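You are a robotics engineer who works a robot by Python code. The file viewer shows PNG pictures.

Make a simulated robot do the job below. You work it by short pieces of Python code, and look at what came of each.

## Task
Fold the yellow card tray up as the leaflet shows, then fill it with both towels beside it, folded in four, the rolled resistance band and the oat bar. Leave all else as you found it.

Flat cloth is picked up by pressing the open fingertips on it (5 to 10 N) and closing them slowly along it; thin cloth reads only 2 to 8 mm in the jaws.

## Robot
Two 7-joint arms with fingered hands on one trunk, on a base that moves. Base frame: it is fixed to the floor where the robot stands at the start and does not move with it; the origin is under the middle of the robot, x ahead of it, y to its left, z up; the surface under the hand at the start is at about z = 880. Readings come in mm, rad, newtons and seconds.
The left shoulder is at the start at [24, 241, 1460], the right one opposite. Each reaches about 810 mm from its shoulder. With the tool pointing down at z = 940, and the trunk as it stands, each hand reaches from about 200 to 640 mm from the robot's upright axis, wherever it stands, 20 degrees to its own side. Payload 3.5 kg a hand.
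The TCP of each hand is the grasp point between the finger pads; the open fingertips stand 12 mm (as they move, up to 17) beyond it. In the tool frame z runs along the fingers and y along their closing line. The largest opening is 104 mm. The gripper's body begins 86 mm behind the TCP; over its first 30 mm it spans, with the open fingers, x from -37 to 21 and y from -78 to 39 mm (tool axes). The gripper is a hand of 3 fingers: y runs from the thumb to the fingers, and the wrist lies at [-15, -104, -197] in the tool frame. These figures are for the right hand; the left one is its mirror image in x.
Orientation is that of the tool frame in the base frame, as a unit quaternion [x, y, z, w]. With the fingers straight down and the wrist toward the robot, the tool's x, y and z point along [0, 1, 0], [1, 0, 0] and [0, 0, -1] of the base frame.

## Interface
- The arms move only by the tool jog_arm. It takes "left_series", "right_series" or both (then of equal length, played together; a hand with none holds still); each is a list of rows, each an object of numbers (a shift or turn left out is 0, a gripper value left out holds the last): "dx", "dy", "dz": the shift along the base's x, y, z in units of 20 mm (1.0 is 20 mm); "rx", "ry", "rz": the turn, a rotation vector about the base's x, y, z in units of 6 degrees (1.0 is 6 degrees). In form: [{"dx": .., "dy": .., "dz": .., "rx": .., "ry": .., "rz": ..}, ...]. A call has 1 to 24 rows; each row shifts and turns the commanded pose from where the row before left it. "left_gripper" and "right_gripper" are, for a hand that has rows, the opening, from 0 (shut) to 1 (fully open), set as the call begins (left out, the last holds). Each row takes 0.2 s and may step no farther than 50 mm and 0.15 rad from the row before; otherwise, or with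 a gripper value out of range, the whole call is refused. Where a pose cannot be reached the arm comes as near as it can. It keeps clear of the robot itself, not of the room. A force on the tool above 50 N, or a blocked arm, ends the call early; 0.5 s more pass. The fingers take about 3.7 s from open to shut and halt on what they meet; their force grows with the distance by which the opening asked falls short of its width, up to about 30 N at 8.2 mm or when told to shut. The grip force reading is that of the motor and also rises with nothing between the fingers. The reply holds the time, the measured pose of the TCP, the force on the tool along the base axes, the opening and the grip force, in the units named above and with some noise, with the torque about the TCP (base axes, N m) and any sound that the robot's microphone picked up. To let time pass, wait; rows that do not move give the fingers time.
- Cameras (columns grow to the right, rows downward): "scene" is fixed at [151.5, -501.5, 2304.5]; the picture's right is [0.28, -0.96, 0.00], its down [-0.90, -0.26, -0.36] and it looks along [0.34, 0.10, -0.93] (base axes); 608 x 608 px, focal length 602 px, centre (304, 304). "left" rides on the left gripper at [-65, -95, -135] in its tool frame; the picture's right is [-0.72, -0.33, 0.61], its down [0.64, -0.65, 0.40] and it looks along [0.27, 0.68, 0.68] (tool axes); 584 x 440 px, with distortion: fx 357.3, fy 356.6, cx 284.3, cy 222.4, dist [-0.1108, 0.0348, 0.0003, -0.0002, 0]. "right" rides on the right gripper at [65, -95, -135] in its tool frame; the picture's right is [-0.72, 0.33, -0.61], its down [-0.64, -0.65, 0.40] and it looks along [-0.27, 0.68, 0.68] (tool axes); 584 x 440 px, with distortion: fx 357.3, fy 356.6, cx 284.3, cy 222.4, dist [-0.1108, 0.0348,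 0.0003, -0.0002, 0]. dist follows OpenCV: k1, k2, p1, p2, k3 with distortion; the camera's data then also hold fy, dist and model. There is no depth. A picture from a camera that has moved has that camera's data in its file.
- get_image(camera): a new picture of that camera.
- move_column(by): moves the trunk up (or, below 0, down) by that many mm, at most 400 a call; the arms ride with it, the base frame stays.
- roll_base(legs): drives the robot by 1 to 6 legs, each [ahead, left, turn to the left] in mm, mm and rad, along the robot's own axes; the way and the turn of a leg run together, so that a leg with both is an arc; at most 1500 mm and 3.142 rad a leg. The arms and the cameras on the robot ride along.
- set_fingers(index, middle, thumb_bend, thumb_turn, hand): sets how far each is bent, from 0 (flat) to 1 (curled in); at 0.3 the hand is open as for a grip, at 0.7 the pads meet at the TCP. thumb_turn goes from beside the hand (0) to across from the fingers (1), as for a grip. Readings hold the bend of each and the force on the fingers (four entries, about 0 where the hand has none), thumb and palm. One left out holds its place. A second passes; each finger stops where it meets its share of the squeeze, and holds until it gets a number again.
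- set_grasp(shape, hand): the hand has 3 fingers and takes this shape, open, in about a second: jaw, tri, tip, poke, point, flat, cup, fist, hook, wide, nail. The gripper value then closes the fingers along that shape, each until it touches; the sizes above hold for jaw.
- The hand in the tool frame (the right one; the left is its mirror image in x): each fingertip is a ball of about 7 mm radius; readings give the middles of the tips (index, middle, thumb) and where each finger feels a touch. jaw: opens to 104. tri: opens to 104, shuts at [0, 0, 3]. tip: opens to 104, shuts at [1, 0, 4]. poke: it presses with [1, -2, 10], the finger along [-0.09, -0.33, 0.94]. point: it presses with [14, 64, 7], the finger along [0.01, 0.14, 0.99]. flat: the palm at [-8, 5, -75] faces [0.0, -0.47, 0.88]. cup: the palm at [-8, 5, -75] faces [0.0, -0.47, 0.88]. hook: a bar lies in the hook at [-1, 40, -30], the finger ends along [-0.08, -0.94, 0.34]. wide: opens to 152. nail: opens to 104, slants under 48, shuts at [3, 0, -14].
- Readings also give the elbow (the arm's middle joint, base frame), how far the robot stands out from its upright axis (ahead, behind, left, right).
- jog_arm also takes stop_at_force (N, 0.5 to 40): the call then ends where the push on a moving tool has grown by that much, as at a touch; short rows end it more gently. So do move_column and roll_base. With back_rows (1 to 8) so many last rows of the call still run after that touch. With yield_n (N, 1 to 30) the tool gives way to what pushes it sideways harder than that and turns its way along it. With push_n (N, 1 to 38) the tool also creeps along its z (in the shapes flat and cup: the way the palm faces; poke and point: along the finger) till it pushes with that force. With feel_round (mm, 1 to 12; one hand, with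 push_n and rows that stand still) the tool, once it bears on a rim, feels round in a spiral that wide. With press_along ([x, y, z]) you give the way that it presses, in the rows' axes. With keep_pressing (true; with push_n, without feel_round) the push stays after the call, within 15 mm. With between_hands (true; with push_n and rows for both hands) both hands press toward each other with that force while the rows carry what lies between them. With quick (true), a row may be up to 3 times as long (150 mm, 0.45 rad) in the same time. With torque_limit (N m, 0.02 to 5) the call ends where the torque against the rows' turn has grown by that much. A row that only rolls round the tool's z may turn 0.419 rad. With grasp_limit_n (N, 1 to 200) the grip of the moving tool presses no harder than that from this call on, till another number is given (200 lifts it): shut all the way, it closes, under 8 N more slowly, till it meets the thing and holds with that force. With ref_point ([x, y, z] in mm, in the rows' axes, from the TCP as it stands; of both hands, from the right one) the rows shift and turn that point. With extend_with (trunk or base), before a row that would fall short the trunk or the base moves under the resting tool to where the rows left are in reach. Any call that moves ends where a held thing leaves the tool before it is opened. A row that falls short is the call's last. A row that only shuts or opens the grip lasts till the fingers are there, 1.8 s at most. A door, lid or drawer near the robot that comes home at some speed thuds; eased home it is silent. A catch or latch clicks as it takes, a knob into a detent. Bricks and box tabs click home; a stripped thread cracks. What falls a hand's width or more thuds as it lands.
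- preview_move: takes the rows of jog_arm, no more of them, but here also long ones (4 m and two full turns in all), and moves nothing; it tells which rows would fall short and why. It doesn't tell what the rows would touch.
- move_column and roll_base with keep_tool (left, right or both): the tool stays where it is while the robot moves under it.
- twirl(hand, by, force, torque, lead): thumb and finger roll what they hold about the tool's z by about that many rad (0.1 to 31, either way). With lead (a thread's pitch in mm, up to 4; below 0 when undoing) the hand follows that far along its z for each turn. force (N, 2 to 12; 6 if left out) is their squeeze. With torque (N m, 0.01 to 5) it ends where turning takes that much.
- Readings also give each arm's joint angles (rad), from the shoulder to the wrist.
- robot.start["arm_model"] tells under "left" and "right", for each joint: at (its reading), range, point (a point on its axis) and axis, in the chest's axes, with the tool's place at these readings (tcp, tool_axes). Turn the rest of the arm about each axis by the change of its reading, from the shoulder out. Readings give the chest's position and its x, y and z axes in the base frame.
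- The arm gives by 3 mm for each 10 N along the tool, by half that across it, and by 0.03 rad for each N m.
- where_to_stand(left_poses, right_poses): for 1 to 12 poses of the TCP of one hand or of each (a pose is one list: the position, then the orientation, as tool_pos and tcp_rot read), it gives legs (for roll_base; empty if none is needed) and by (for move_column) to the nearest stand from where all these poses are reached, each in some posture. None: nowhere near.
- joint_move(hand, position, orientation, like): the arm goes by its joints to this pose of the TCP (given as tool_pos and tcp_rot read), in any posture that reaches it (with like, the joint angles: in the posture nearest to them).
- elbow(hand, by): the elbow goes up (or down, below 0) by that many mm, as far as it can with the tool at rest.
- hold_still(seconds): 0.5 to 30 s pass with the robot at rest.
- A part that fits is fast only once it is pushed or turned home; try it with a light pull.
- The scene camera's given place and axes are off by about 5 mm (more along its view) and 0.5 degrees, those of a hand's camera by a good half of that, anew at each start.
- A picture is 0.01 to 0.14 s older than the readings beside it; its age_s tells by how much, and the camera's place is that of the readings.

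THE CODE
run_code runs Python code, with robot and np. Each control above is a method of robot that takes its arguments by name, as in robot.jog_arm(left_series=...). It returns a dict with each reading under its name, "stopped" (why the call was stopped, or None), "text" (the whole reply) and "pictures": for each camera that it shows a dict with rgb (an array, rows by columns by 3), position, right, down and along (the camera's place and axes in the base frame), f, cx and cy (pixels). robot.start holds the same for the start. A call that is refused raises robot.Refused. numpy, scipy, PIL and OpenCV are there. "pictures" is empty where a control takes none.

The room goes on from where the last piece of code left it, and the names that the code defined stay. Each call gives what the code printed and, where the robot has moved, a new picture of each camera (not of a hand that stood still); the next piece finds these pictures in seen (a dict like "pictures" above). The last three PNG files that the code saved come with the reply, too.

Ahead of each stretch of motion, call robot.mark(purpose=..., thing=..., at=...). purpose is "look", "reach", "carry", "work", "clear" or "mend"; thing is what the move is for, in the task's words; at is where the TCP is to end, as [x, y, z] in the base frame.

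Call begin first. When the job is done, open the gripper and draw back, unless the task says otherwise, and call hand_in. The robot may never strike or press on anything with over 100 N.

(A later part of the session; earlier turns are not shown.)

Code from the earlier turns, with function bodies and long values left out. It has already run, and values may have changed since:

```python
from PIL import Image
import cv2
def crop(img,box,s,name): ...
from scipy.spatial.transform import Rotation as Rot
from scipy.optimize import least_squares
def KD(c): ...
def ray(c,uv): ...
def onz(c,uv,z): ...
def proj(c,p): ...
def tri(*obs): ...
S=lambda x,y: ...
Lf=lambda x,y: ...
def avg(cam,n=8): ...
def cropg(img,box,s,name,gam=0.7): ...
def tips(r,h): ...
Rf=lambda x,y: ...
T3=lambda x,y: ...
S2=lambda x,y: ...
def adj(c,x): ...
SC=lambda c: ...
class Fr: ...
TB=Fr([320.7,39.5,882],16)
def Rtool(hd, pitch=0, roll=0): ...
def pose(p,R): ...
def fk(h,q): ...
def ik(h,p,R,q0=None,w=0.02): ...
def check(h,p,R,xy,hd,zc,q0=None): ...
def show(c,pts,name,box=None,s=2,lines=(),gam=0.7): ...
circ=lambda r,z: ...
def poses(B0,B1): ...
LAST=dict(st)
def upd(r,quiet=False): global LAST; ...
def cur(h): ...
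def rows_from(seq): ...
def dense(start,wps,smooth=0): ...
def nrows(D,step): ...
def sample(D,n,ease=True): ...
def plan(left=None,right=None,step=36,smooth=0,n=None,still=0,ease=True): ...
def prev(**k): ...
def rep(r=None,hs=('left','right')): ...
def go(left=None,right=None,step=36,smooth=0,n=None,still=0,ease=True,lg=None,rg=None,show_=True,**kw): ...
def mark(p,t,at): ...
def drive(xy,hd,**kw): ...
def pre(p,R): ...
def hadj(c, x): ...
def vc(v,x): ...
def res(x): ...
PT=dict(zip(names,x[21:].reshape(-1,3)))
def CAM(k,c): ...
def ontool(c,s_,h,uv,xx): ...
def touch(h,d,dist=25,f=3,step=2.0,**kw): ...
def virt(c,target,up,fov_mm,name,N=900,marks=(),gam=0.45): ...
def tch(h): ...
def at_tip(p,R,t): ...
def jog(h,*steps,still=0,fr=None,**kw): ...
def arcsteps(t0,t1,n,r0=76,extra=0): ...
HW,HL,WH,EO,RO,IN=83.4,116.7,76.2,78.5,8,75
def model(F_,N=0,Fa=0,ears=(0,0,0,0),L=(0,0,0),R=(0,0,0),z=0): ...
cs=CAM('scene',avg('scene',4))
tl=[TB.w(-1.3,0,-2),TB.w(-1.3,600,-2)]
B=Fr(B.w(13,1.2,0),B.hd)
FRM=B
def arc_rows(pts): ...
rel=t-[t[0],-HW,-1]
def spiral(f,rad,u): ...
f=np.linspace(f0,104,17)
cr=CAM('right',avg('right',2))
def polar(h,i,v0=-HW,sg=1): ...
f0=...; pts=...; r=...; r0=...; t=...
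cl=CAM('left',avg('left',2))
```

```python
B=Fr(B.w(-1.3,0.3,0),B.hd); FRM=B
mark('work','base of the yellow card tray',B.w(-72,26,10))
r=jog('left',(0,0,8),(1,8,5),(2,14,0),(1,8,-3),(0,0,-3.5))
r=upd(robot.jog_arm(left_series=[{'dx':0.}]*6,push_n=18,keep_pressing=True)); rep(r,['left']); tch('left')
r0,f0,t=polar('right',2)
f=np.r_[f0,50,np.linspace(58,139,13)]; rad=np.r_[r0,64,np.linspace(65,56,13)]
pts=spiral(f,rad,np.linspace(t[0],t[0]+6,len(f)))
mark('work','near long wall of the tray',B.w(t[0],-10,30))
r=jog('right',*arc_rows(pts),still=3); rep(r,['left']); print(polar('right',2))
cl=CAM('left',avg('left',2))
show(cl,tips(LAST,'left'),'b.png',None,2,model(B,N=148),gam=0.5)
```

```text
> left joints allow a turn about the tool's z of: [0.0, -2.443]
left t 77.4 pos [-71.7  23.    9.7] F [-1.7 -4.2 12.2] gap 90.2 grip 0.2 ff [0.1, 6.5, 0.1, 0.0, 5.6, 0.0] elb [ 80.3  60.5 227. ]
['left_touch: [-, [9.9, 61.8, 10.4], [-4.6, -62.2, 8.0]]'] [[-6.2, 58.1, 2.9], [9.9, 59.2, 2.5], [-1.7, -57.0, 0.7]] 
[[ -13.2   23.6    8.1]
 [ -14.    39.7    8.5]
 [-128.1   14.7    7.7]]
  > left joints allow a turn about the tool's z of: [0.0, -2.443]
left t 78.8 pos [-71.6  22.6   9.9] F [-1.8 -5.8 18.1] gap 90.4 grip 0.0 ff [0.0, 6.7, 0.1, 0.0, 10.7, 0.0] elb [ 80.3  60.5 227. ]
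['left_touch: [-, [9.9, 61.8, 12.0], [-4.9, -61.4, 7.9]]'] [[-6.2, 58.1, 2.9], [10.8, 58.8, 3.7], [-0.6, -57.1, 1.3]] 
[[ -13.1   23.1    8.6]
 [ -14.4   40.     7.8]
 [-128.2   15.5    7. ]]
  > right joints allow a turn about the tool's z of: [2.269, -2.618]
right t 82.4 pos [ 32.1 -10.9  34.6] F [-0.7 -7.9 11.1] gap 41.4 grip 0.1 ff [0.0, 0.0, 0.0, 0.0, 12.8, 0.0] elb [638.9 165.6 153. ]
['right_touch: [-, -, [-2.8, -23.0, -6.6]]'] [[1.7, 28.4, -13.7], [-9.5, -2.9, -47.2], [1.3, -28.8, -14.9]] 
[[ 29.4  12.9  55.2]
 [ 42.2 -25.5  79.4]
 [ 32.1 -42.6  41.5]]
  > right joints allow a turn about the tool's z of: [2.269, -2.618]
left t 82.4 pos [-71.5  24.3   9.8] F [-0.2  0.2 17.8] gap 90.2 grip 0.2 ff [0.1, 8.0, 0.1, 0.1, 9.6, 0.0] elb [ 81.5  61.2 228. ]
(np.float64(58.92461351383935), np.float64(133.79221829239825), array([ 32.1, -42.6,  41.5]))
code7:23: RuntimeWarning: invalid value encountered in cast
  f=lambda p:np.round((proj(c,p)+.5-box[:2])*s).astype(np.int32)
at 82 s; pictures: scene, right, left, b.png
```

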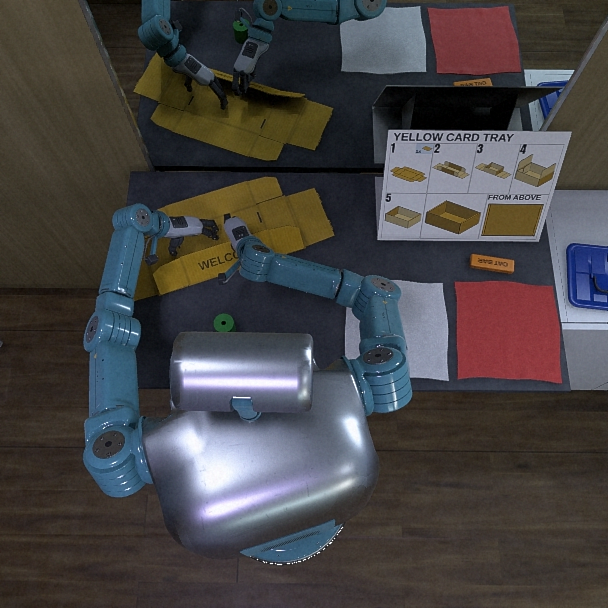

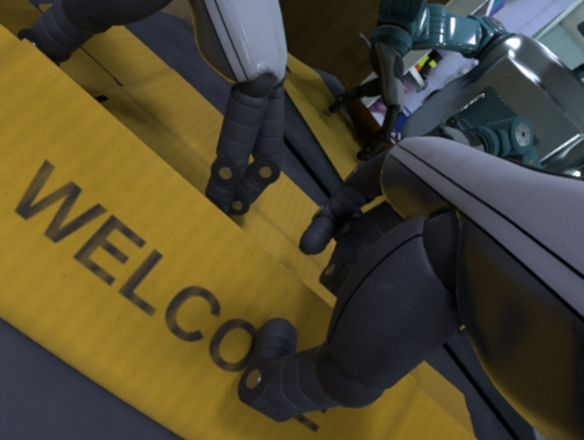

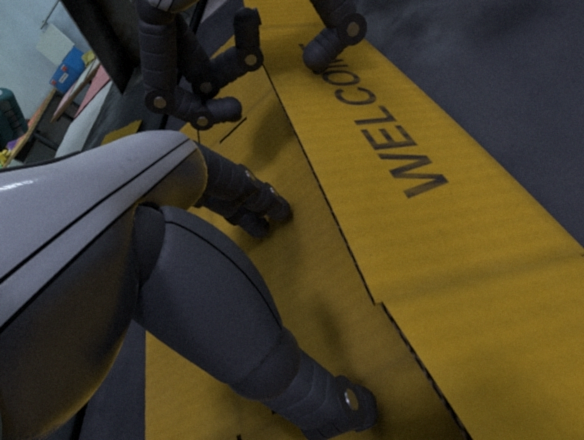

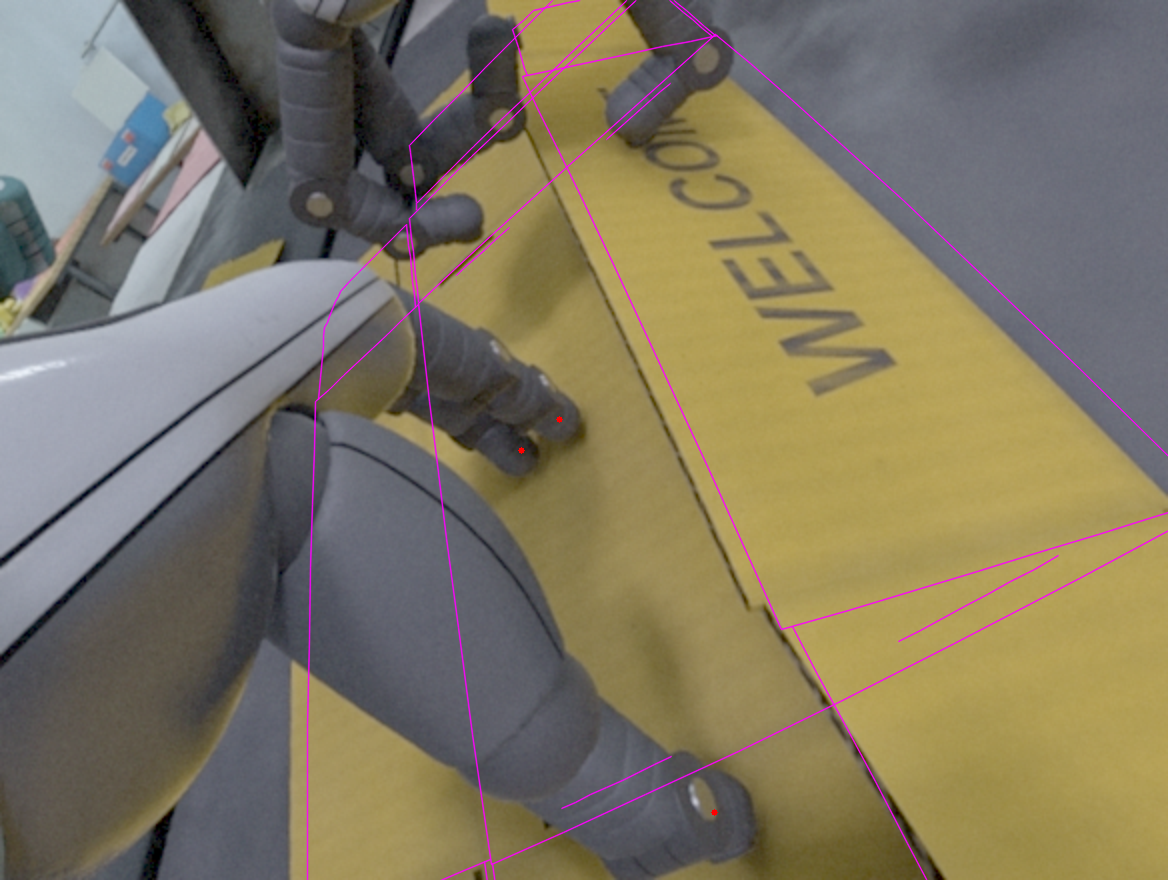

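```python
def show(c,pts,name,box=None,s=2,lines=(),gam=0.5):
    im=(255*(c['rgb']/255.)**gam).astype(np.uint8); H,W=im.shape[:2]
    if box is None: box=(0,0,W,H)
    im=np.array(Image.fromarray(im).crop(box).resize(((box[2]-box[0])*s,(box[3]-box[1])*s),Image.BICUBIC))
    def f(p):
        q=np.atleast_2d(np.array(p,float))-c['position']; z=q@c['along']; ok=(z>10)&(np.hypot(q@c['right'],q@c['down'])<1.4*z)
        return np.round((proj(c,np.atleast_2d(p)[ok])+.5-box[:2])*s).astype(np.int32) if ok.any() else np.zeros((0,2),np.int32)
    if len(pts):
        for q in f(pts): cv2.circle(im,tuple(int(a) for a in q),3,(255,0,0),-1)
    for l in lines:
        l=np.array(l,float)
        for a,b in zip(l[:-1],l[1:]):
            q=f(np.linspace(a,b,14))
            if len(q)>1: cv2.polylines(im,[q],False,(255,0,255),1,cv2.LINE_AA)
    Image.fromarray(im).save(name)
def grab(n=3):
    global cs,cl,cr
    cs=CAM('scene',avg('scene',n)); cl=CAM('left',avg('left',n)); cr=CAM('right',avg('right',n))
grab()
B2=Fr(B.w(0,8,0),B.hd+1)
show(cl,[],'b.png',None,2,model(B2,N=140)); show(cr,[],'a.png',None,2,model(B2,N=140)); show(cs,[],'c.png',(100,160,350,340),6,model(B2,N=140))
```

```text
at 85 s; pictures: b.png, a.png, c.png
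```

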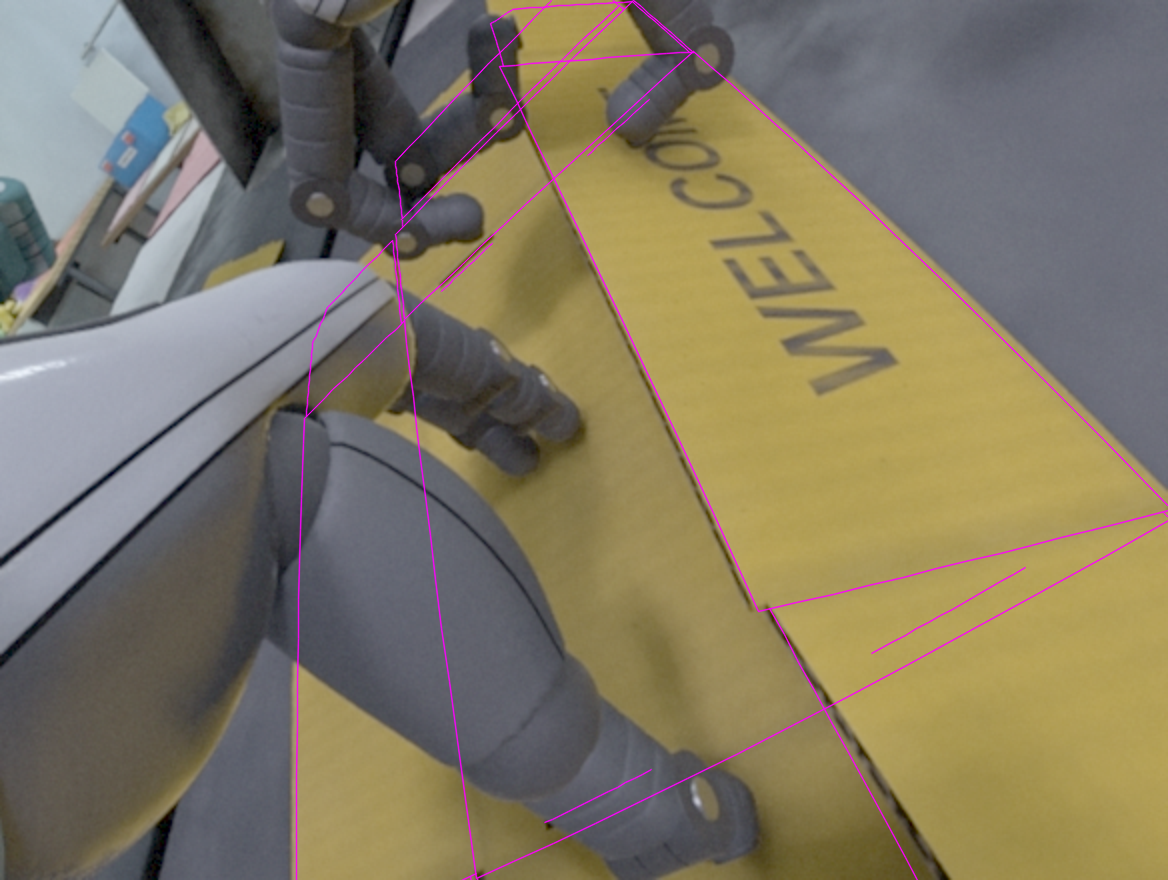

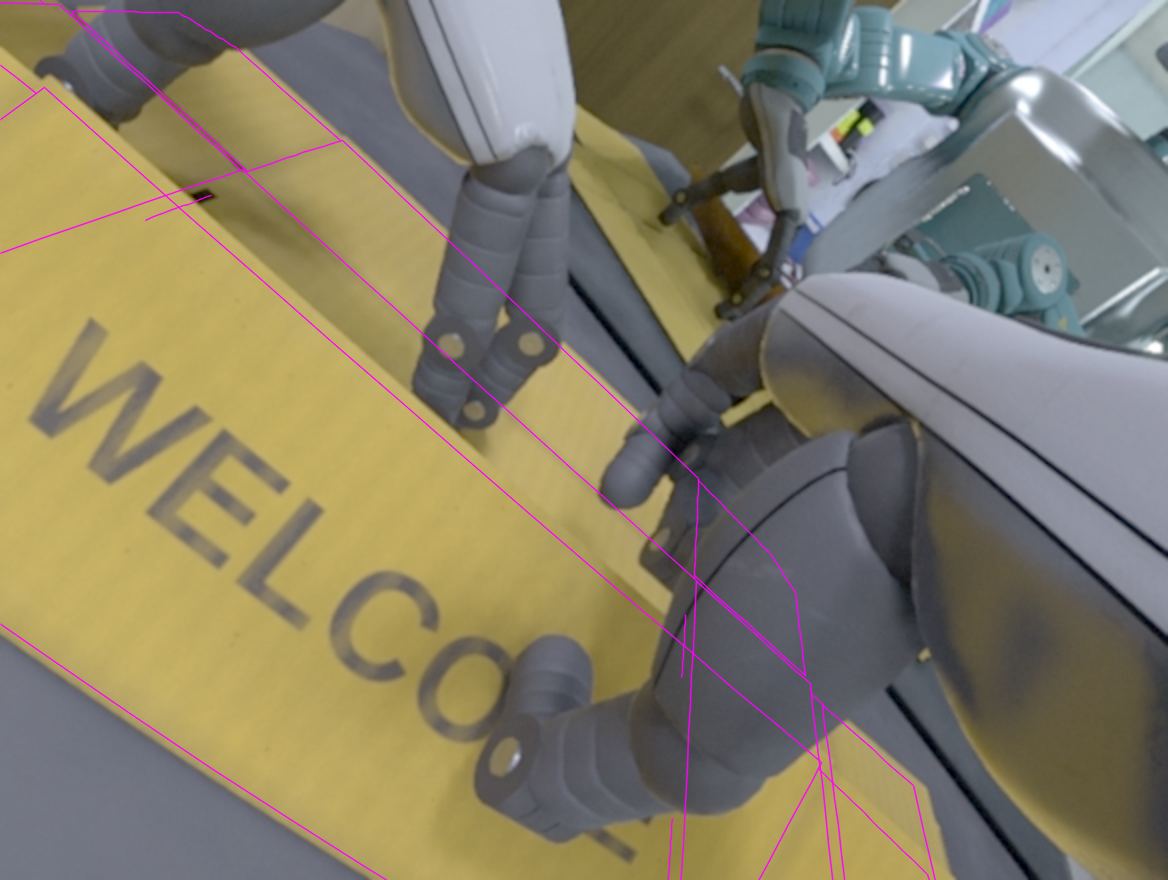

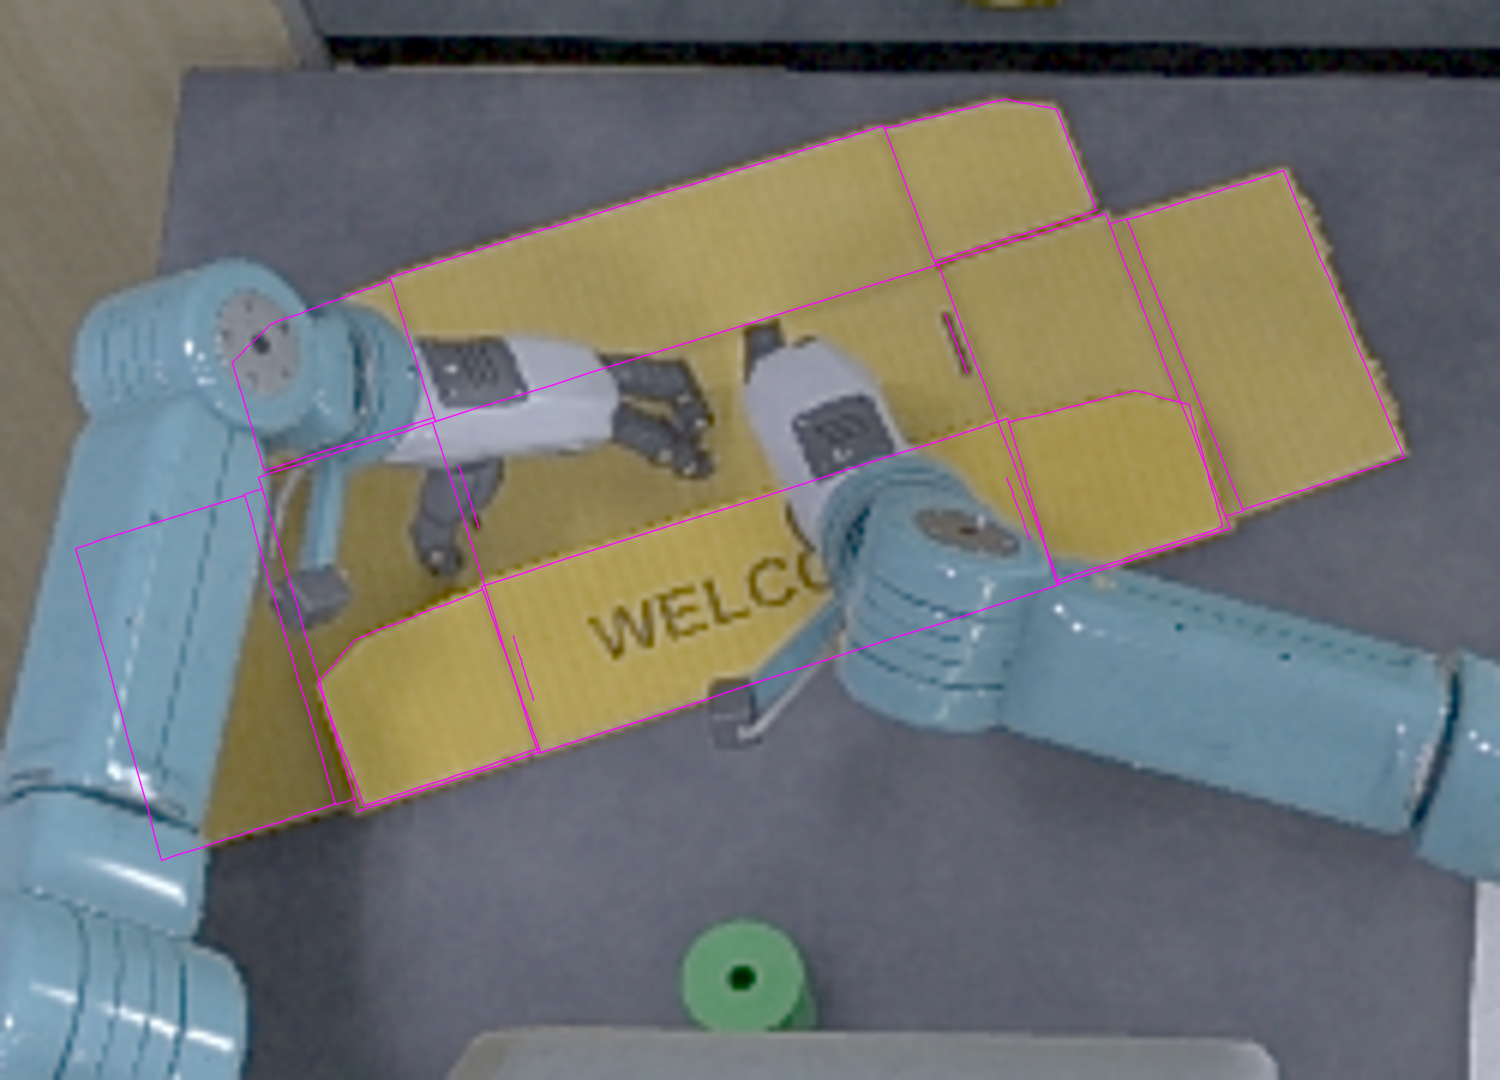

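```python
B=B2; FRM=B
r0,f0,t=polar('right',2); print(r0,f0)
pts=spiral(np.linspace(f0+4,66,10),np.linspace(r0-1,60,10),np.full(10,t[0]))
r=jog('right',*arc_rows(pts),still=3); print(polar('right',2))
grab(2)
show(cl,[],'b.png',None,2,model(B,N=70)+model(B,N=80)+model(B,N=90))
```

```text
53.3638988675581 127.14839982074793
  > right joints allow a turn about the tool's z of: [1.222, -4.189]
right t 90.0 pos [ 33.  -76.7  43.6] F [1.3 0.6 0.2] gap 41.2 grip 0.0 ff [0.0, 0.0, 0.1, 0.1, 0.0, 0.0] elb [662.4 149.5 139. ]
[] [[1.7, 28.4, -13.7], [-9.5, -4.2, -46.4], [1.3, -28.8, -14.9]] 
[[  30.7  -52.9   64.2]
 [  42.8  -92.6   87.3]
 [  32.5 -108.4   50.5]]
(np.float64(57.26351202597358), np.float64(64.08370533363009), array([  32.5, -108.4,   50.5]))
at 90 s; pictures: scene, right, b.png
```

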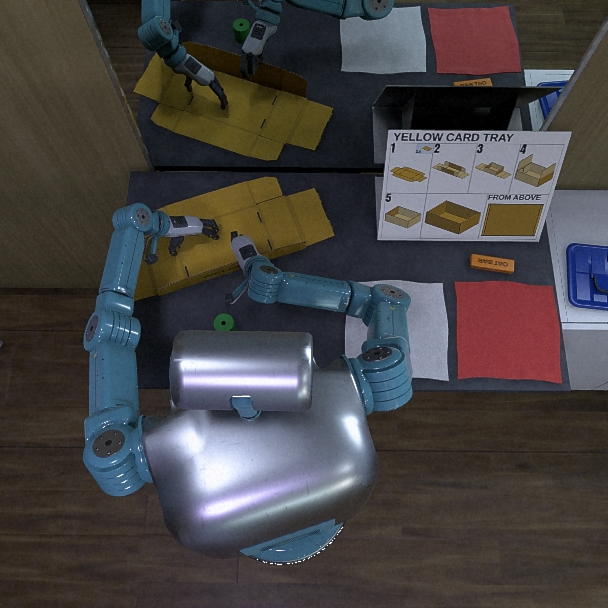

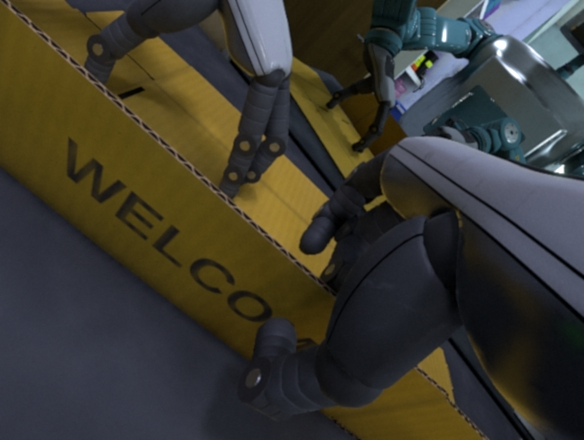

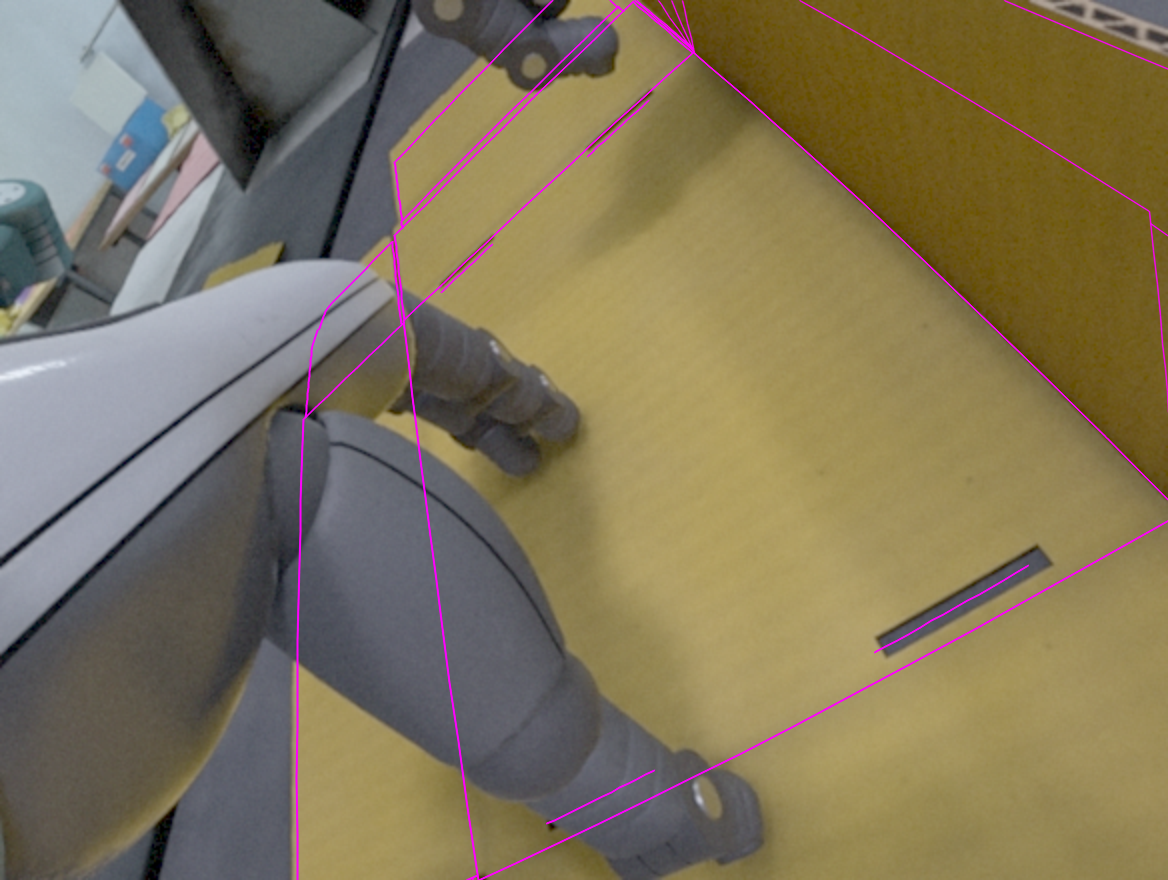

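```python
def cur(h):
    p=np.array(LAST[h+'_tool_pos'],float); F=np.array(LAST[h+'_ft_force'])
    if np.linalg.norm(F)>3: p=p-np.array([0.25,0.25,0.55])*F
    return p,Rot.from_quat(LAST[h+'_tcp_rot']).as_matrix()
print('centre',TB.l(B.o),B.hd)
p,R=cur('left'); pm=np.array(LAST['left_tool_pos'])
RL=Rtool(-16,45); LT=[0.5,-38,2.7]
lw=[(pm+[0,0,45],R),(B.w(-170,25,90),Rtool(B.hd-70,10)),at_tip(TB.w(-60,270,55),RL,LT)]
ix=[1.7,28.4,-13.7]; R0=Rtool(B.hd+5,0)
mark('clear','base of the yellow card tray',lw[-1][0])
r=go(left=lw,smooth=25,lg=0.58)
mark('reach','near long wall of the tray',at_tip(B.w(-30,-76,65),R0,ix)[0])
r=go(right=[at_tip(B.w(-30,-72,65),R0,ix)],step=22); tch('right')
grab(2); show(cs,[],'c.png',(80,160,350,360),5,model(B,N=80))
```

```text
centre [267.8 380.3   0. ] 35.8
  > left joints allow a turn about the tool's z of: [1.222, -0.524]
left t 93.2 pos [-329.3   20.9   83.3] F [-0.2  0.3  0. ] gap 60.2 grip 0.0 ff [0.0, 0.0, 0.0, 0.0, 0.0, 0.0] elb [ -40.2 -127.6  137. ]
  > right joints allow a turn about the tool's z of: [0.524, -2.793]
right t 95.4 pos [ -26.4 -101.1   52.2] F [0.5 0.  0.2] gap 41.2 grip 0.0 ff [0.1, 0.0, 0.0, 0.1, 0.0, 0.0] elb [595.1 161.5 149. ]
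[] [[1.7, 28.4, -13.7], [-9.5, -4.2, -46.4], [1.3, -28.8, -14.9]] 
[[ -30.5  -73.    66. ]
 [ -16.6 -104.6   98.6]
 [ -25.2 -130.    67. ]]
at 95 s; pictures: scene, right, left, c.png
```

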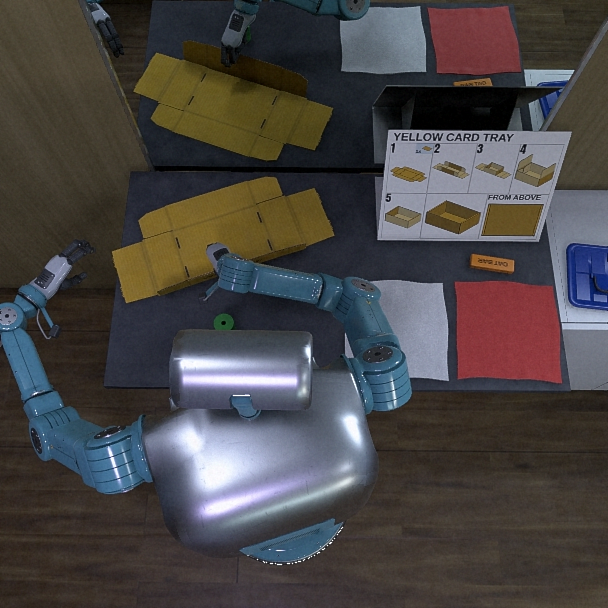

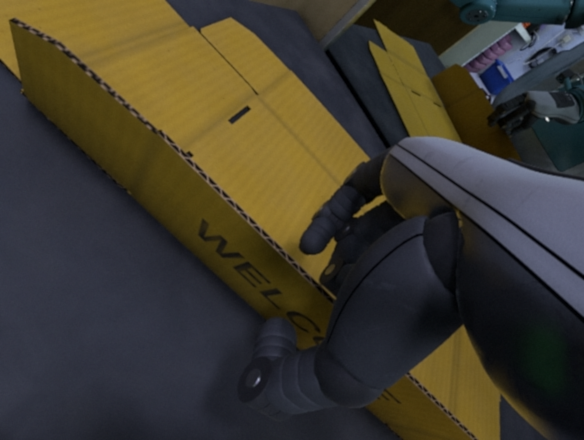

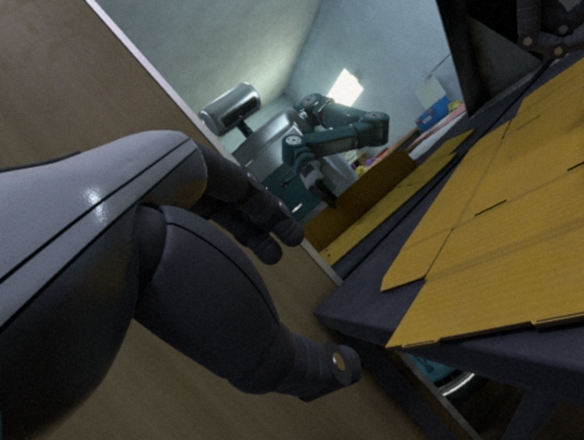

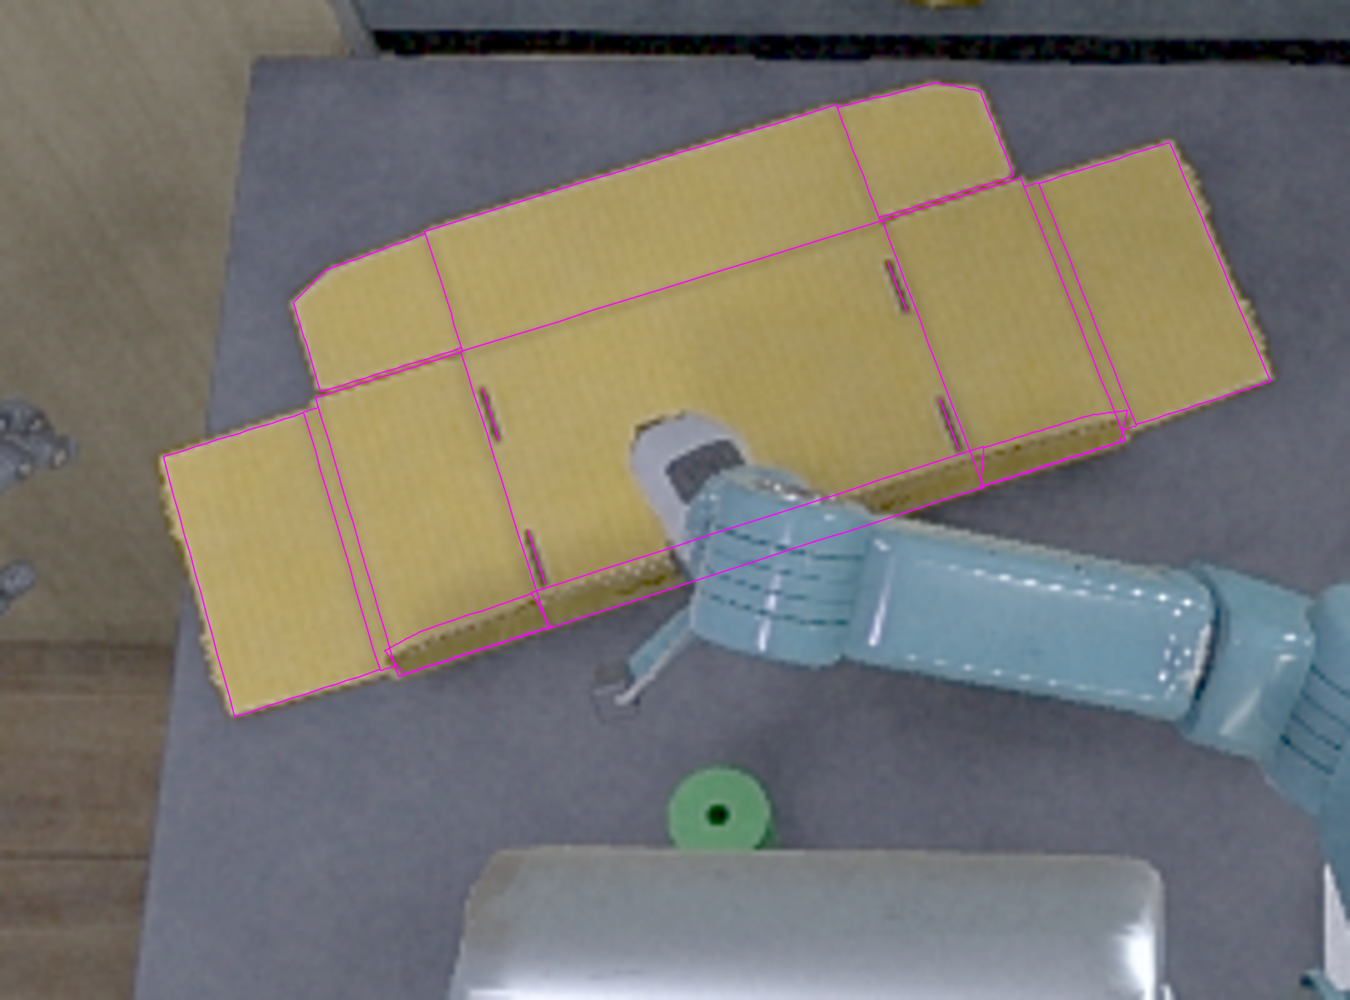

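```python
mark('carry','yellow card tray',at_tip(B.w(-78,-175,65),R0,ix)[0])
r=go(right=[at_tip(B.w(-30,-94,65),R0,ix),at_tip(B.w(-78,-172,65),R0,ix)],step=13,smooth=6); tch('right')
grab(3); B2=Fr(TB.w(252,288,0),31); show(cs,[],'c.png',(80,160,350,360),5,model(B2,N=75)); show(cl,[],'b.png',None,2,model(B2,N=75)+[tl])
```

```text
> right joints allow a turn about the tool's z of: [0.175, -4.363]
right t 98.1 pos [ -73.8 -200.2   50.9] F [-0.2  0.5  0.3] gap 41.4 grip 0.2 ff [0.0, 0.1, 0.1, 0.0, 0.0, 0.0] elb [568.5 130.7 123. ]
[] [[1.7, 28.4, -13.7], [-9.5, -4.2, -46.4], [1.3, -28.8, -14.9]] 
[[ -77.8 -172.    64.5]
 [ -63.8 -203.4   97.3]
 [ -72.6 -228.9   65.9]]
at 98 s; pictures: scene, right, c.png, b.png
```

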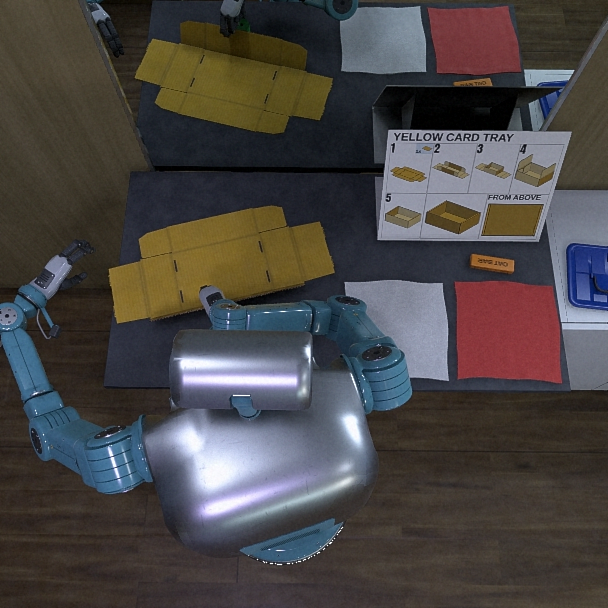

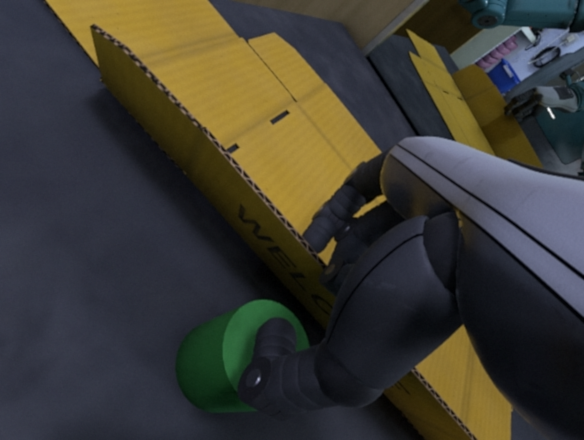

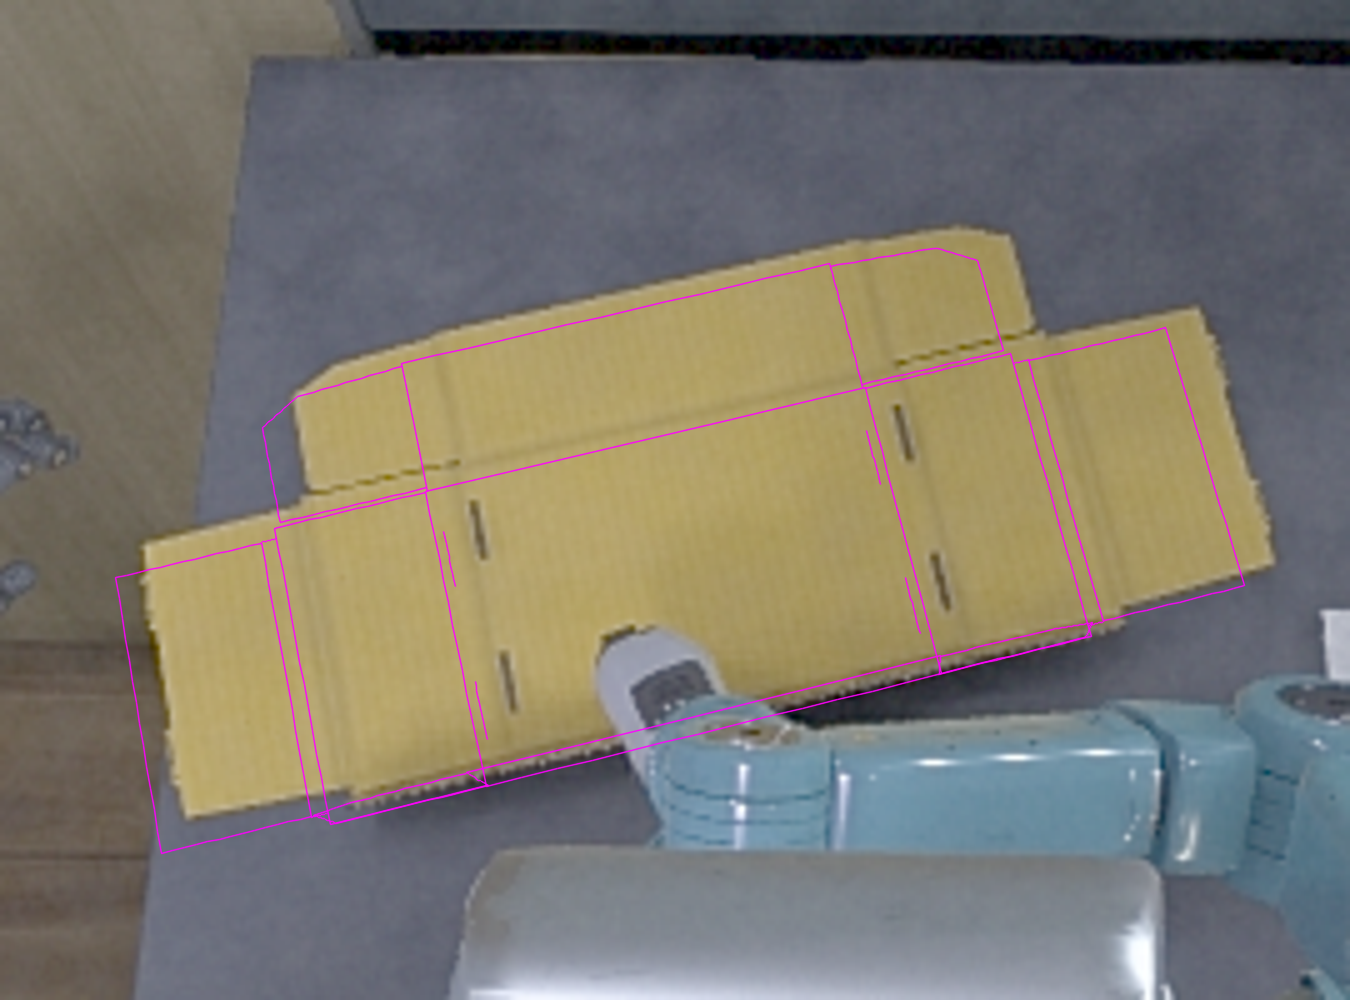

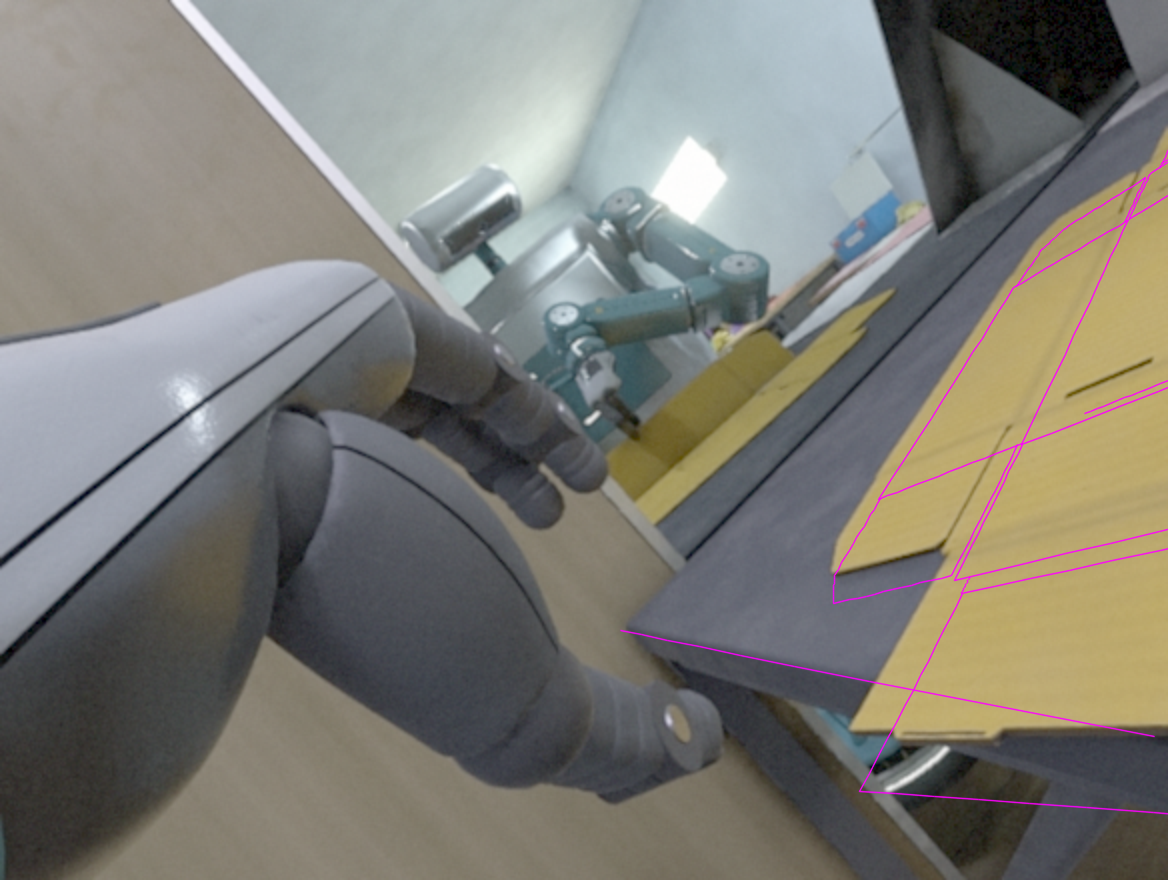

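```python
def fit(picks,F0=None):
    F0=F0 or B
    def f(x):
        F_=Fr([x[0],x[1],882],x[2]); return np.concatenate([(proj(c,F_.w(p))[0]-uv)*w for c,p,uv,w in picks])
    s=least_squares(f,[F0.o[0],F0.o[1],F0.hd]); F_=Fr([s.x[0],s.x[1],882],s.x[2]); print('fit',TB.l(F_.o),round(F_.hd,2),'res',f(s.x)); return F_
def U(x,y,box,s): return np.array([box[0]+x/s-.5,box[1]+y/s-.5])
bx=(80,160)
B=fit([(cs,p,U(*q,bx,5),1) for p,q in [((-111.6,43,0),(479,530)),((-111.6,-43,0),(508,682)),((111.6,43,0),(904,432)),((111.6,-43,0),(941,581)),((-278.5,76.5,0),(143,546)),((278.5,76.5,0),(1199,307)),((278.5,-76.5,0),(1274,562))]]+[(cl,(-278.5,76.5,0),U(853,728,(0,0),2),.3),(cl,(-111.6,43,0),U(1108,377,(0,0),2),.3)],B2); FRM=B
print('corner',TB.l(B.w(-278.5,76.5,0)),TB.l(B.w(-278.5,-76.5,0)),'band',B.l(PT['band top']))
RK=Rtool(B.hd+8,-5)
prev(right=[(cur('right')[0]+[0,0,45],RK),(B.w(20,60,90),RK),(B.w(30,155,30),RK),(B.w(30,155,5),RK)])
```

```text
fit [266.9 302.7   0. ] 30.41 res [ 0.3  0.   0.6 -0.2 -0.   0.2  0.1 -0.2  1.  -0.  -0.5  0.  -0.1  0.4  0.2  1.  -0.3  0.8]
corner [-21.8 307.4   0. ] [ 16.2 159.2   0. ] band [ -22.9 -157.    50.4]
preview 13 every row is in reach
right fingertips at the last pose, as now bent (base frame): [[856.0, -62.0, 899.0], [840.0, -88.0, 935.0], [812.0, -98.0, 905.0]]
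at 98 s; pictures: scene
```

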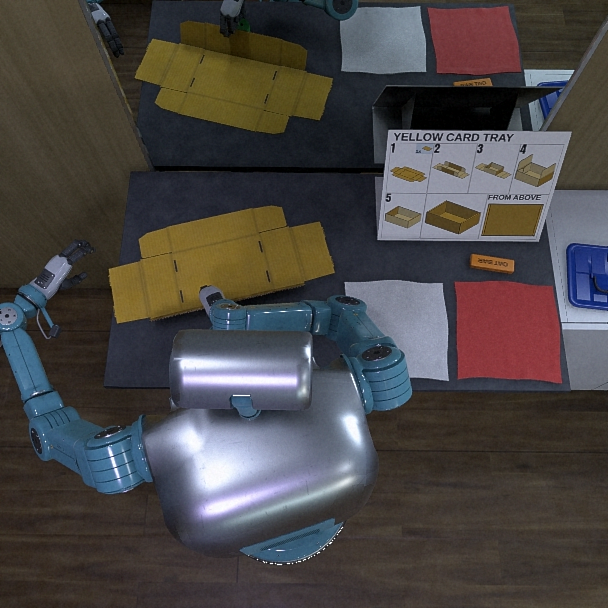

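```python
p,R=cur('right')
mark('reach','far long wall of the tray',B.w(30,145,70))
r=go(right=[(p+B.v*14+[0,0,15],R),(p+B.v*25+[0,0,45],RK),(B.w(30,145,70),RK)],left=[at_tip(TB.w(-48,262,-19),RL,LT)],smooth=12)
r=upd(robot.set_grasp(shape='hook',hand='right')); rep(r,['right']); tch('right'); print(LAST['right_bend'])
grab(2); show(cl,[],'b.png',None,2,model(B,N=75)+[tl]); show(cr,tips(LAST,'right'),'a.png',None,2,model(B,N=75)); show(cs,[],'c.png',(80,160,350,360),5,model(B,N=75))
```

```text
> left joints allow a turn about the tool's z of: [0.873, -0.698]
  > right joints allow a turn about the tool's z of: [0.698, -0.873]
left t 100.7 pos [-296.2   54.9    8.6] F [-0.8  0.2  0.1] gap 60.2 grip 0.1 ff [0.0, 0.0, 0.0, 0.1, 0.1, 0.0] elb [ -13.4 -124.8  116. ]
right t 100.7 pos [ 30.6 144.7  70.5] F [-0.2 -0.7  0.2] gap 41.4 grip 0.0 ff [0.0, 0.0, 0.1, 0.0, 0.0, 0.0] elb [535.2 214.1 257. ]
right t 102.3 pos [ 30.7 144.7  70.3] F [-0.2 -0.6  0.3] gap 40.0 grip 0.1 ff [0.0, 0.0, 0.1, 0.1, 0.0, 0.1] elb [535.2 214.1 256. ]
[] [[8.2, 35.8, -13.8], [-11.3, 36.5, -10.3], [49.2, 48.7, -43.4]] 
[[ 17.5 180.1  81.1]
 [ 36.7 183.2  77.6]
 [-25.3 189.5 109.4]]
[0.55, 0.52, 0.77, 0.16]
at 102 s; pictures: scene, right, left, b.png, a.png, c.png
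```

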